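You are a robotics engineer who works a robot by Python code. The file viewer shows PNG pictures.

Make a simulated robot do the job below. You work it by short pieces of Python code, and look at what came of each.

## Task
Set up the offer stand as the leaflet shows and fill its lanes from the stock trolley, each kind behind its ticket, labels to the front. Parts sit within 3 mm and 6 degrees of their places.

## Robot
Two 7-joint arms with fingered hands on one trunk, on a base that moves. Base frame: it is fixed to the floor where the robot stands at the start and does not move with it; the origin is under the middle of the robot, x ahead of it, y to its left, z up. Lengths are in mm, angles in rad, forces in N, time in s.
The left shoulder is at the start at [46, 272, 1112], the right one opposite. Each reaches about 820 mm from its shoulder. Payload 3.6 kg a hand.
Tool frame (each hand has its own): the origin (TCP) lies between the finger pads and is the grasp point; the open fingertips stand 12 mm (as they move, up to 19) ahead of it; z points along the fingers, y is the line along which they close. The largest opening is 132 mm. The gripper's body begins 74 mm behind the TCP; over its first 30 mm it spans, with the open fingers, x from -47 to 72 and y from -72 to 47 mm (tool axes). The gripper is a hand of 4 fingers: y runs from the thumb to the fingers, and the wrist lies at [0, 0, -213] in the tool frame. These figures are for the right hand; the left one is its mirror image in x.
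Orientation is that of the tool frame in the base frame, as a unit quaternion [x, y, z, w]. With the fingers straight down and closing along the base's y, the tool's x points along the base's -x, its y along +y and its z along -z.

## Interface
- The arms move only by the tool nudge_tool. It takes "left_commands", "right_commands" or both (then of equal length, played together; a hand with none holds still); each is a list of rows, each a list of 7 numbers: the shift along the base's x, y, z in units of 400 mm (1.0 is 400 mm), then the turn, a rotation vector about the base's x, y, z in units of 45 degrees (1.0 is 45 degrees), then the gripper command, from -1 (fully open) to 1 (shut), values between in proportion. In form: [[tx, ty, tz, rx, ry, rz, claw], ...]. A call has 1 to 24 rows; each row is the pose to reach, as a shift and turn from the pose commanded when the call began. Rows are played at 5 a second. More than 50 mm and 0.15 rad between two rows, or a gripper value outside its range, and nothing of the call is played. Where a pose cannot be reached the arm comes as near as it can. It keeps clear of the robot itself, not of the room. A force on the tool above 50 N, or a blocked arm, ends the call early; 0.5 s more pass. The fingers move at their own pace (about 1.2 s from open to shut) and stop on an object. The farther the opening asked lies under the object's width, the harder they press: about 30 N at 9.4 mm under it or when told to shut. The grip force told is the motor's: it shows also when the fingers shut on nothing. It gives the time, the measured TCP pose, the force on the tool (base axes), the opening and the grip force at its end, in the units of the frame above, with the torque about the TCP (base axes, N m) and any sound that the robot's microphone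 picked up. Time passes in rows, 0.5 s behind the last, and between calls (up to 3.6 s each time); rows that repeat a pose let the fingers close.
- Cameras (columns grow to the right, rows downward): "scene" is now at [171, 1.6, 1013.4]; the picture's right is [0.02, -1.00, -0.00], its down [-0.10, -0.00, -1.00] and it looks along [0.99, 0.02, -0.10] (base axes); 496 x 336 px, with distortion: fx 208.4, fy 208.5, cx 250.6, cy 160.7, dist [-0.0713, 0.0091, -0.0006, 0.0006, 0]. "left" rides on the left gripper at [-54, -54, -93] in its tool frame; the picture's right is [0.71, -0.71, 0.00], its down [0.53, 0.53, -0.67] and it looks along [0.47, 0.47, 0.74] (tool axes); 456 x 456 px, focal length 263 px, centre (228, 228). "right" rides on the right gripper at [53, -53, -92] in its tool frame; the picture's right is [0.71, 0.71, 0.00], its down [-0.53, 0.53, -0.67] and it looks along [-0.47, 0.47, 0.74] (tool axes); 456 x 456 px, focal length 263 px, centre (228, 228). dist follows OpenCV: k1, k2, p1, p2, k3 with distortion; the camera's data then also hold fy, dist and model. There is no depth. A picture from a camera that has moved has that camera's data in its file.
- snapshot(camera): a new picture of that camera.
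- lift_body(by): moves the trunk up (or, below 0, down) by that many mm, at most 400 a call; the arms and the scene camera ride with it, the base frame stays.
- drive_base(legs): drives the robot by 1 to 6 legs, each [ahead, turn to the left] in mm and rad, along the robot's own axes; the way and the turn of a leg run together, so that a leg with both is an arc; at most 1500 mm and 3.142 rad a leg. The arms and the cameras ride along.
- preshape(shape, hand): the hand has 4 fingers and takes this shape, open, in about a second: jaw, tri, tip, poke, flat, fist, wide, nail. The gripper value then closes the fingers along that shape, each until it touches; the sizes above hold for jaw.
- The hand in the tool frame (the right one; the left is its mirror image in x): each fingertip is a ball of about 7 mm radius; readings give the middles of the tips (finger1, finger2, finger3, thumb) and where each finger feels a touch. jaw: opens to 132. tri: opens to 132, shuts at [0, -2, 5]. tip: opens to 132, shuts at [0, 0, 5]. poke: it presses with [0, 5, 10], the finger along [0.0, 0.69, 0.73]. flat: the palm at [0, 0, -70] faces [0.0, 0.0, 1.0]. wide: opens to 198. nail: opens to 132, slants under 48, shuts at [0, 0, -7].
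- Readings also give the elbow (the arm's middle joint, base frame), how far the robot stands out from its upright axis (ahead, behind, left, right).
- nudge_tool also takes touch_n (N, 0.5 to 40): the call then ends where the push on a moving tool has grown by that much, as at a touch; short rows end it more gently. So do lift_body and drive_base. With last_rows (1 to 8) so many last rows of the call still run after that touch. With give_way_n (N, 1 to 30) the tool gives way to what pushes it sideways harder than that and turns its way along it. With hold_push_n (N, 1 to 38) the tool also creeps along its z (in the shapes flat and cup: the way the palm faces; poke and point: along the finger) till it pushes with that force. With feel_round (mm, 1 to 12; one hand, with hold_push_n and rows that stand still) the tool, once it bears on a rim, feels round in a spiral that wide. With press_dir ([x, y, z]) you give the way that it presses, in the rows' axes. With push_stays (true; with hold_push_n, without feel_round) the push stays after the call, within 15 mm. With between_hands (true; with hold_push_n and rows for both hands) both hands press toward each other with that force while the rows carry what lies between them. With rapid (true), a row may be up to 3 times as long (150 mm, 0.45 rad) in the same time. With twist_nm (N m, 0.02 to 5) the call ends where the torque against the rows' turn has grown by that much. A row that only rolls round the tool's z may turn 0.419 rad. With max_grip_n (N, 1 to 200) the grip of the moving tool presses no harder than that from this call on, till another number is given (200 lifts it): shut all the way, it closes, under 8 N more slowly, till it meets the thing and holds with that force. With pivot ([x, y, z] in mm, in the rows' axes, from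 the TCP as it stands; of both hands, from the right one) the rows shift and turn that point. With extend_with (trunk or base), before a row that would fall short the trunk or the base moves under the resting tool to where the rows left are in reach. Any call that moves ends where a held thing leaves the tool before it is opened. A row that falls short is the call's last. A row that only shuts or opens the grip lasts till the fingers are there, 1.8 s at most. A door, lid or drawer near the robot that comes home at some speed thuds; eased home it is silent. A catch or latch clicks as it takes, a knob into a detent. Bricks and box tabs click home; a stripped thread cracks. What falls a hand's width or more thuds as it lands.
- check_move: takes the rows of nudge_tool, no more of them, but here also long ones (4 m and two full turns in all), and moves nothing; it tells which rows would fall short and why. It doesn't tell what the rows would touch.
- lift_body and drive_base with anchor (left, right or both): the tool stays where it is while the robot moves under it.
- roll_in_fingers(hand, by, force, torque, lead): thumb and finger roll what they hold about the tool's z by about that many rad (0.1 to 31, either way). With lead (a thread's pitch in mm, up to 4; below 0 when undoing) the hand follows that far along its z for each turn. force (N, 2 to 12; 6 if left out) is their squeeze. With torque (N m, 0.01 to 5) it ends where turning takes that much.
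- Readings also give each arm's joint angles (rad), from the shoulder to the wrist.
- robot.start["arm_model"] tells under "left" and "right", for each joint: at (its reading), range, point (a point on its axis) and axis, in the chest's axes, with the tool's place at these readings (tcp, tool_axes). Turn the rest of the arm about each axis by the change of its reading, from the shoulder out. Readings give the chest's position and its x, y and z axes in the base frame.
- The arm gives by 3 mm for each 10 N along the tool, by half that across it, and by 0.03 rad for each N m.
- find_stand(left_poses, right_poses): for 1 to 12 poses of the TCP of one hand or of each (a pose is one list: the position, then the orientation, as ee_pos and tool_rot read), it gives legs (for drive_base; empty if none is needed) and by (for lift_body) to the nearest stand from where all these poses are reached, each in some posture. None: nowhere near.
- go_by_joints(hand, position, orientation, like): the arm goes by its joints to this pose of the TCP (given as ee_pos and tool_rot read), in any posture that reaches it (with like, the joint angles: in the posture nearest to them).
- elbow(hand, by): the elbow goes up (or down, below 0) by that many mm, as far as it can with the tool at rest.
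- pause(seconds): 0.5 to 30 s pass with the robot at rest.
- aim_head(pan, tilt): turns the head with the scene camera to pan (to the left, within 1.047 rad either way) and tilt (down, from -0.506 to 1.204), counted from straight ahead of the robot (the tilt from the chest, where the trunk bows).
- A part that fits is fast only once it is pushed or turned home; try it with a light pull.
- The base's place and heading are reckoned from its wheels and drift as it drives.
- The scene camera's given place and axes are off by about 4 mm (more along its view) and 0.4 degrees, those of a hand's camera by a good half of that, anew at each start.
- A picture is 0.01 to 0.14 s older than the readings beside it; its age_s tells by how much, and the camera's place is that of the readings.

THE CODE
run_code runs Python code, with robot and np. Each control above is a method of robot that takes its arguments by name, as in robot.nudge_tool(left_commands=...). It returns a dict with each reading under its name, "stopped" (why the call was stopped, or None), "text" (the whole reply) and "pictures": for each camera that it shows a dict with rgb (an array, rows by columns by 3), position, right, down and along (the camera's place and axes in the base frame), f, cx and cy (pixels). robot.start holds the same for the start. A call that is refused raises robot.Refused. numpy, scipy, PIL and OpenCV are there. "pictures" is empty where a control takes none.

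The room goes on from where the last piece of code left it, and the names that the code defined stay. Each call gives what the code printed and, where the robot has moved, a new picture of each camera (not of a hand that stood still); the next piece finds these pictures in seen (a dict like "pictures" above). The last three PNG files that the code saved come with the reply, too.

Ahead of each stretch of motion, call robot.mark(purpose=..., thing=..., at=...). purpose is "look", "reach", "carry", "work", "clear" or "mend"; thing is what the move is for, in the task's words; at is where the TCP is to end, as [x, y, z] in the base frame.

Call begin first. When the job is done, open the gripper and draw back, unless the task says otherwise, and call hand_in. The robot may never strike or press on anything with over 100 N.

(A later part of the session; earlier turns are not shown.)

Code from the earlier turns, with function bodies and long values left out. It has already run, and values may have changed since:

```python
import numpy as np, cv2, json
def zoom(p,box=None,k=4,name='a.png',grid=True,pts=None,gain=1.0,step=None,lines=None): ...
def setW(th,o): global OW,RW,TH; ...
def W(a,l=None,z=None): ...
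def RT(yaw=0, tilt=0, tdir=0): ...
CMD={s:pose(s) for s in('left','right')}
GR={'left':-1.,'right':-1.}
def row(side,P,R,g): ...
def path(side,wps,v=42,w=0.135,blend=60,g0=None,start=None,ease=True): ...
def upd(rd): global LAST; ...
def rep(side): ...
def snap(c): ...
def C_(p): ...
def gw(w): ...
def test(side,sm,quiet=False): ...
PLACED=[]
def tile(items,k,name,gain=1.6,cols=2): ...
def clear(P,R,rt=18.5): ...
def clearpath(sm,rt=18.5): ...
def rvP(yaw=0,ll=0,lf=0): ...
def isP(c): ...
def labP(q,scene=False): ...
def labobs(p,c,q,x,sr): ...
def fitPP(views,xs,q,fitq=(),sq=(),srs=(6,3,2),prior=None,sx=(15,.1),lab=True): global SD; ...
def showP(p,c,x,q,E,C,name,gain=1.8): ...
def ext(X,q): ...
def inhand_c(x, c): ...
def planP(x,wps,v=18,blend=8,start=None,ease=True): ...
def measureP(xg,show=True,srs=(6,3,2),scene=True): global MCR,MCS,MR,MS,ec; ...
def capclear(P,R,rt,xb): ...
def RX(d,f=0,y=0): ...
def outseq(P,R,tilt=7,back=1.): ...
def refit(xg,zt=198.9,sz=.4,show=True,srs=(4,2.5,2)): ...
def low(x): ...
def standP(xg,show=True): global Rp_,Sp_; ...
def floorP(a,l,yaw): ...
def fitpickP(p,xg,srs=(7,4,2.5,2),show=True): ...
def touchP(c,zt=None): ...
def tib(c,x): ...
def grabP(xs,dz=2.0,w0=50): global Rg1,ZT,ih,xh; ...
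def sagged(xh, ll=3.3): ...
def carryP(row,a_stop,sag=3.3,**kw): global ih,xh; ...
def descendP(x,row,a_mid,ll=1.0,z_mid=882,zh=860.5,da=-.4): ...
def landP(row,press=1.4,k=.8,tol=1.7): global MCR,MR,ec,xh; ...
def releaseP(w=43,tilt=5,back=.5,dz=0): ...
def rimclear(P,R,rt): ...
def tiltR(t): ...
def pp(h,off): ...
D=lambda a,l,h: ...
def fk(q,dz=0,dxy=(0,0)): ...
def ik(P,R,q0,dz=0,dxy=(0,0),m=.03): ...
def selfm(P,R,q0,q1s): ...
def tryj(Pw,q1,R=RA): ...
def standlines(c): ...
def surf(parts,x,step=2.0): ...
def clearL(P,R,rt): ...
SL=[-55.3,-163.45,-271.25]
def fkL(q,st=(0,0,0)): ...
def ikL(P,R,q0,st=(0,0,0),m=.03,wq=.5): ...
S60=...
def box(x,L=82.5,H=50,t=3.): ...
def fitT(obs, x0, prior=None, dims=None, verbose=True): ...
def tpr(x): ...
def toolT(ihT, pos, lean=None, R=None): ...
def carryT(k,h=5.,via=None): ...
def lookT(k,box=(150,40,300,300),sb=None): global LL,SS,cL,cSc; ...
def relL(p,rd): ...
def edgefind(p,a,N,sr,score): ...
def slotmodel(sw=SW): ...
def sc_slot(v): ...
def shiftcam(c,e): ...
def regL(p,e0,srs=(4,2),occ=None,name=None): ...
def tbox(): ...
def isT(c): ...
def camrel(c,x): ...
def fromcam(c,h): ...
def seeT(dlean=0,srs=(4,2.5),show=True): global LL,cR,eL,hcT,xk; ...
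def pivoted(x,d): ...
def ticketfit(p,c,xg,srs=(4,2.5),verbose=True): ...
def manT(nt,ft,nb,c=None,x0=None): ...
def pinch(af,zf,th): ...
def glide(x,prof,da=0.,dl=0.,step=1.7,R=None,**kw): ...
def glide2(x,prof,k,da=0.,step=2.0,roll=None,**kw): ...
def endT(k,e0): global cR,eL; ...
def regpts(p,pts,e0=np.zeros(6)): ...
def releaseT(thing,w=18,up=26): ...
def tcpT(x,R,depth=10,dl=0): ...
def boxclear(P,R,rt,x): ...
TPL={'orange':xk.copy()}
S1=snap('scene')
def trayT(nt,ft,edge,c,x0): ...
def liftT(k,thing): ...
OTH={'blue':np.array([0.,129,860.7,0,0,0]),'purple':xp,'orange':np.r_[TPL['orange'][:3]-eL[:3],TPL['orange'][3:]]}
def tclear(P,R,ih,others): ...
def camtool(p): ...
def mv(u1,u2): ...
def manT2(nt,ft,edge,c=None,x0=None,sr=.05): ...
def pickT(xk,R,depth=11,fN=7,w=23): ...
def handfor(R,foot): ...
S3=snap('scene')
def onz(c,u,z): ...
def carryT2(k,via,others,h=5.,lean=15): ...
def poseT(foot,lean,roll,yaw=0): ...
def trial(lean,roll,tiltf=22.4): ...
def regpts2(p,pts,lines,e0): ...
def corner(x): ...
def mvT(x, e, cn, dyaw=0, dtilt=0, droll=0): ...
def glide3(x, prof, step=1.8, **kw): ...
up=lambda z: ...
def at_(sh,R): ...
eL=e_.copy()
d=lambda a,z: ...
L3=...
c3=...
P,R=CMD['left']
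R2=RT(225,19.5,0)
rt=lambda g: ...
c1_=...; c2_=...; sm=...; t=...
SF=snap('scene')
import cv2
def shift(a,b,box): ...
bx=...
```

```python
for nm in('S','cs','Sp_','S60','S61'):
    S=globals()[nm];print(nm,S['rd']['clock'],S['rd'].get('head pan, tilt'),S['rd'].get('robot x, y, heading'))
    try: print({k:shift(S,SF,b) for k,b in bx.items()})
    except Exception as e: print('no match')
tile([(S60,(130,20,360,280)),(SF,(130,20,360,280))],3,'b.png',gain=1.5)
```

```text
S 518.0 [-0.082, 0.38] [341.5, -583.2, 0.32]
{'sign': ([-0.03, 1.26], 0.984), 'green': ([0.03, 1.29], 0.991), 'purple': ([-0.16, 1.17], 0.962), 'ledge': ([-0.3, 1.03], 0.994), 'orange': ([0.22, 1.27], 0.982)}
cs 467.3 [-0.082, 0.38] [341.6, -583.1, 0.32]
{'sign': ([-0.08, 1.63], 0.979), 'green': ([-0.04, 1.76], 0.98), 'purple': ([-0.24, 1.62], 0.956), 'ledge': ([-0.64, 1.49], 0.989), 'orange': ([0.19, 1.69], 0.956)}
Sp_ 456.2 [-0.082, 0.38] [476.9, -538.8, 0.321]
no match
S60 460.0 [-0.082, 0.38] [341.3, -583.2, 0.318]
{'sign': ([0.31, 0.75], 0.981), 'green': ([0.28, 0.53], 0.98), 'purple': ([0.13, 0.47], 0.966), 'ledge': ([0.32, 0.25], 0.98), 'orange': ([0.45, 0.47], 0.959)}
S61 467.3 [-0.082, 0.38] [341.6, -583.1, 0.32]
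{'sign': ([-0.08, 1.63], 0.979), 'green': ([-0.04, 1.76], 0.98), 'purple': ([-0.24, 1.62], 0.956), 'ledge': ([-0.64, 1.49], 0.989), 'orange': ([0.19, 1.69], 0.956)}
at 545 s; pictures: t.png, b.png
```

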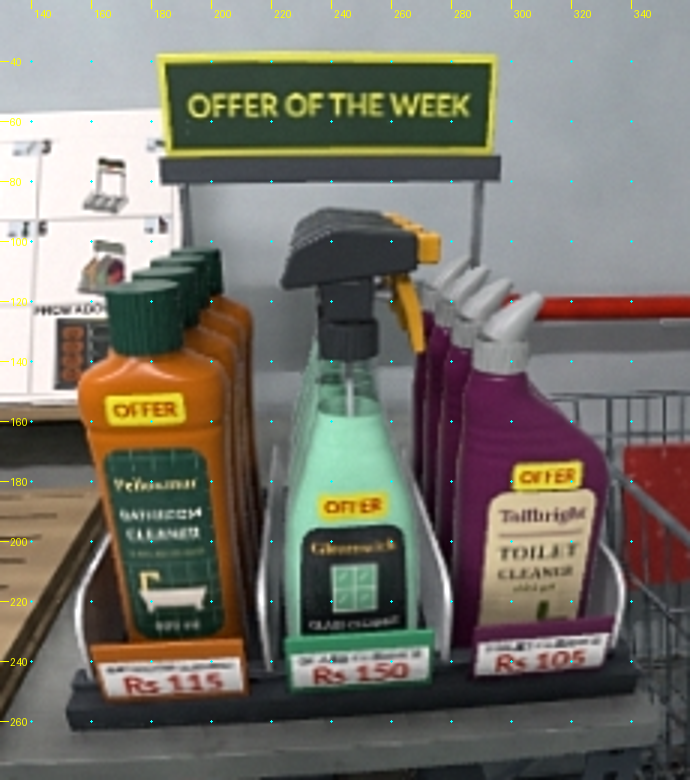

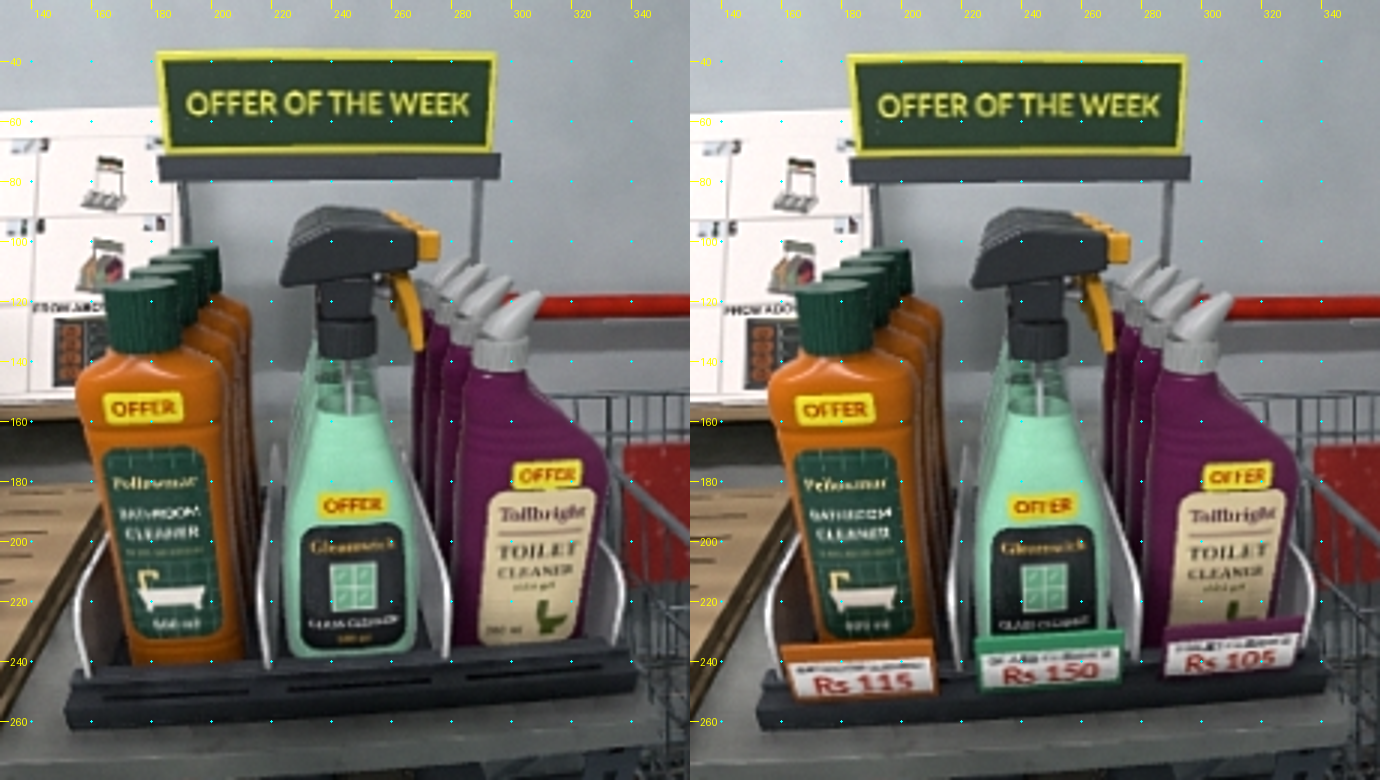

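Request:
hand_in()

```text
Handed in.
```

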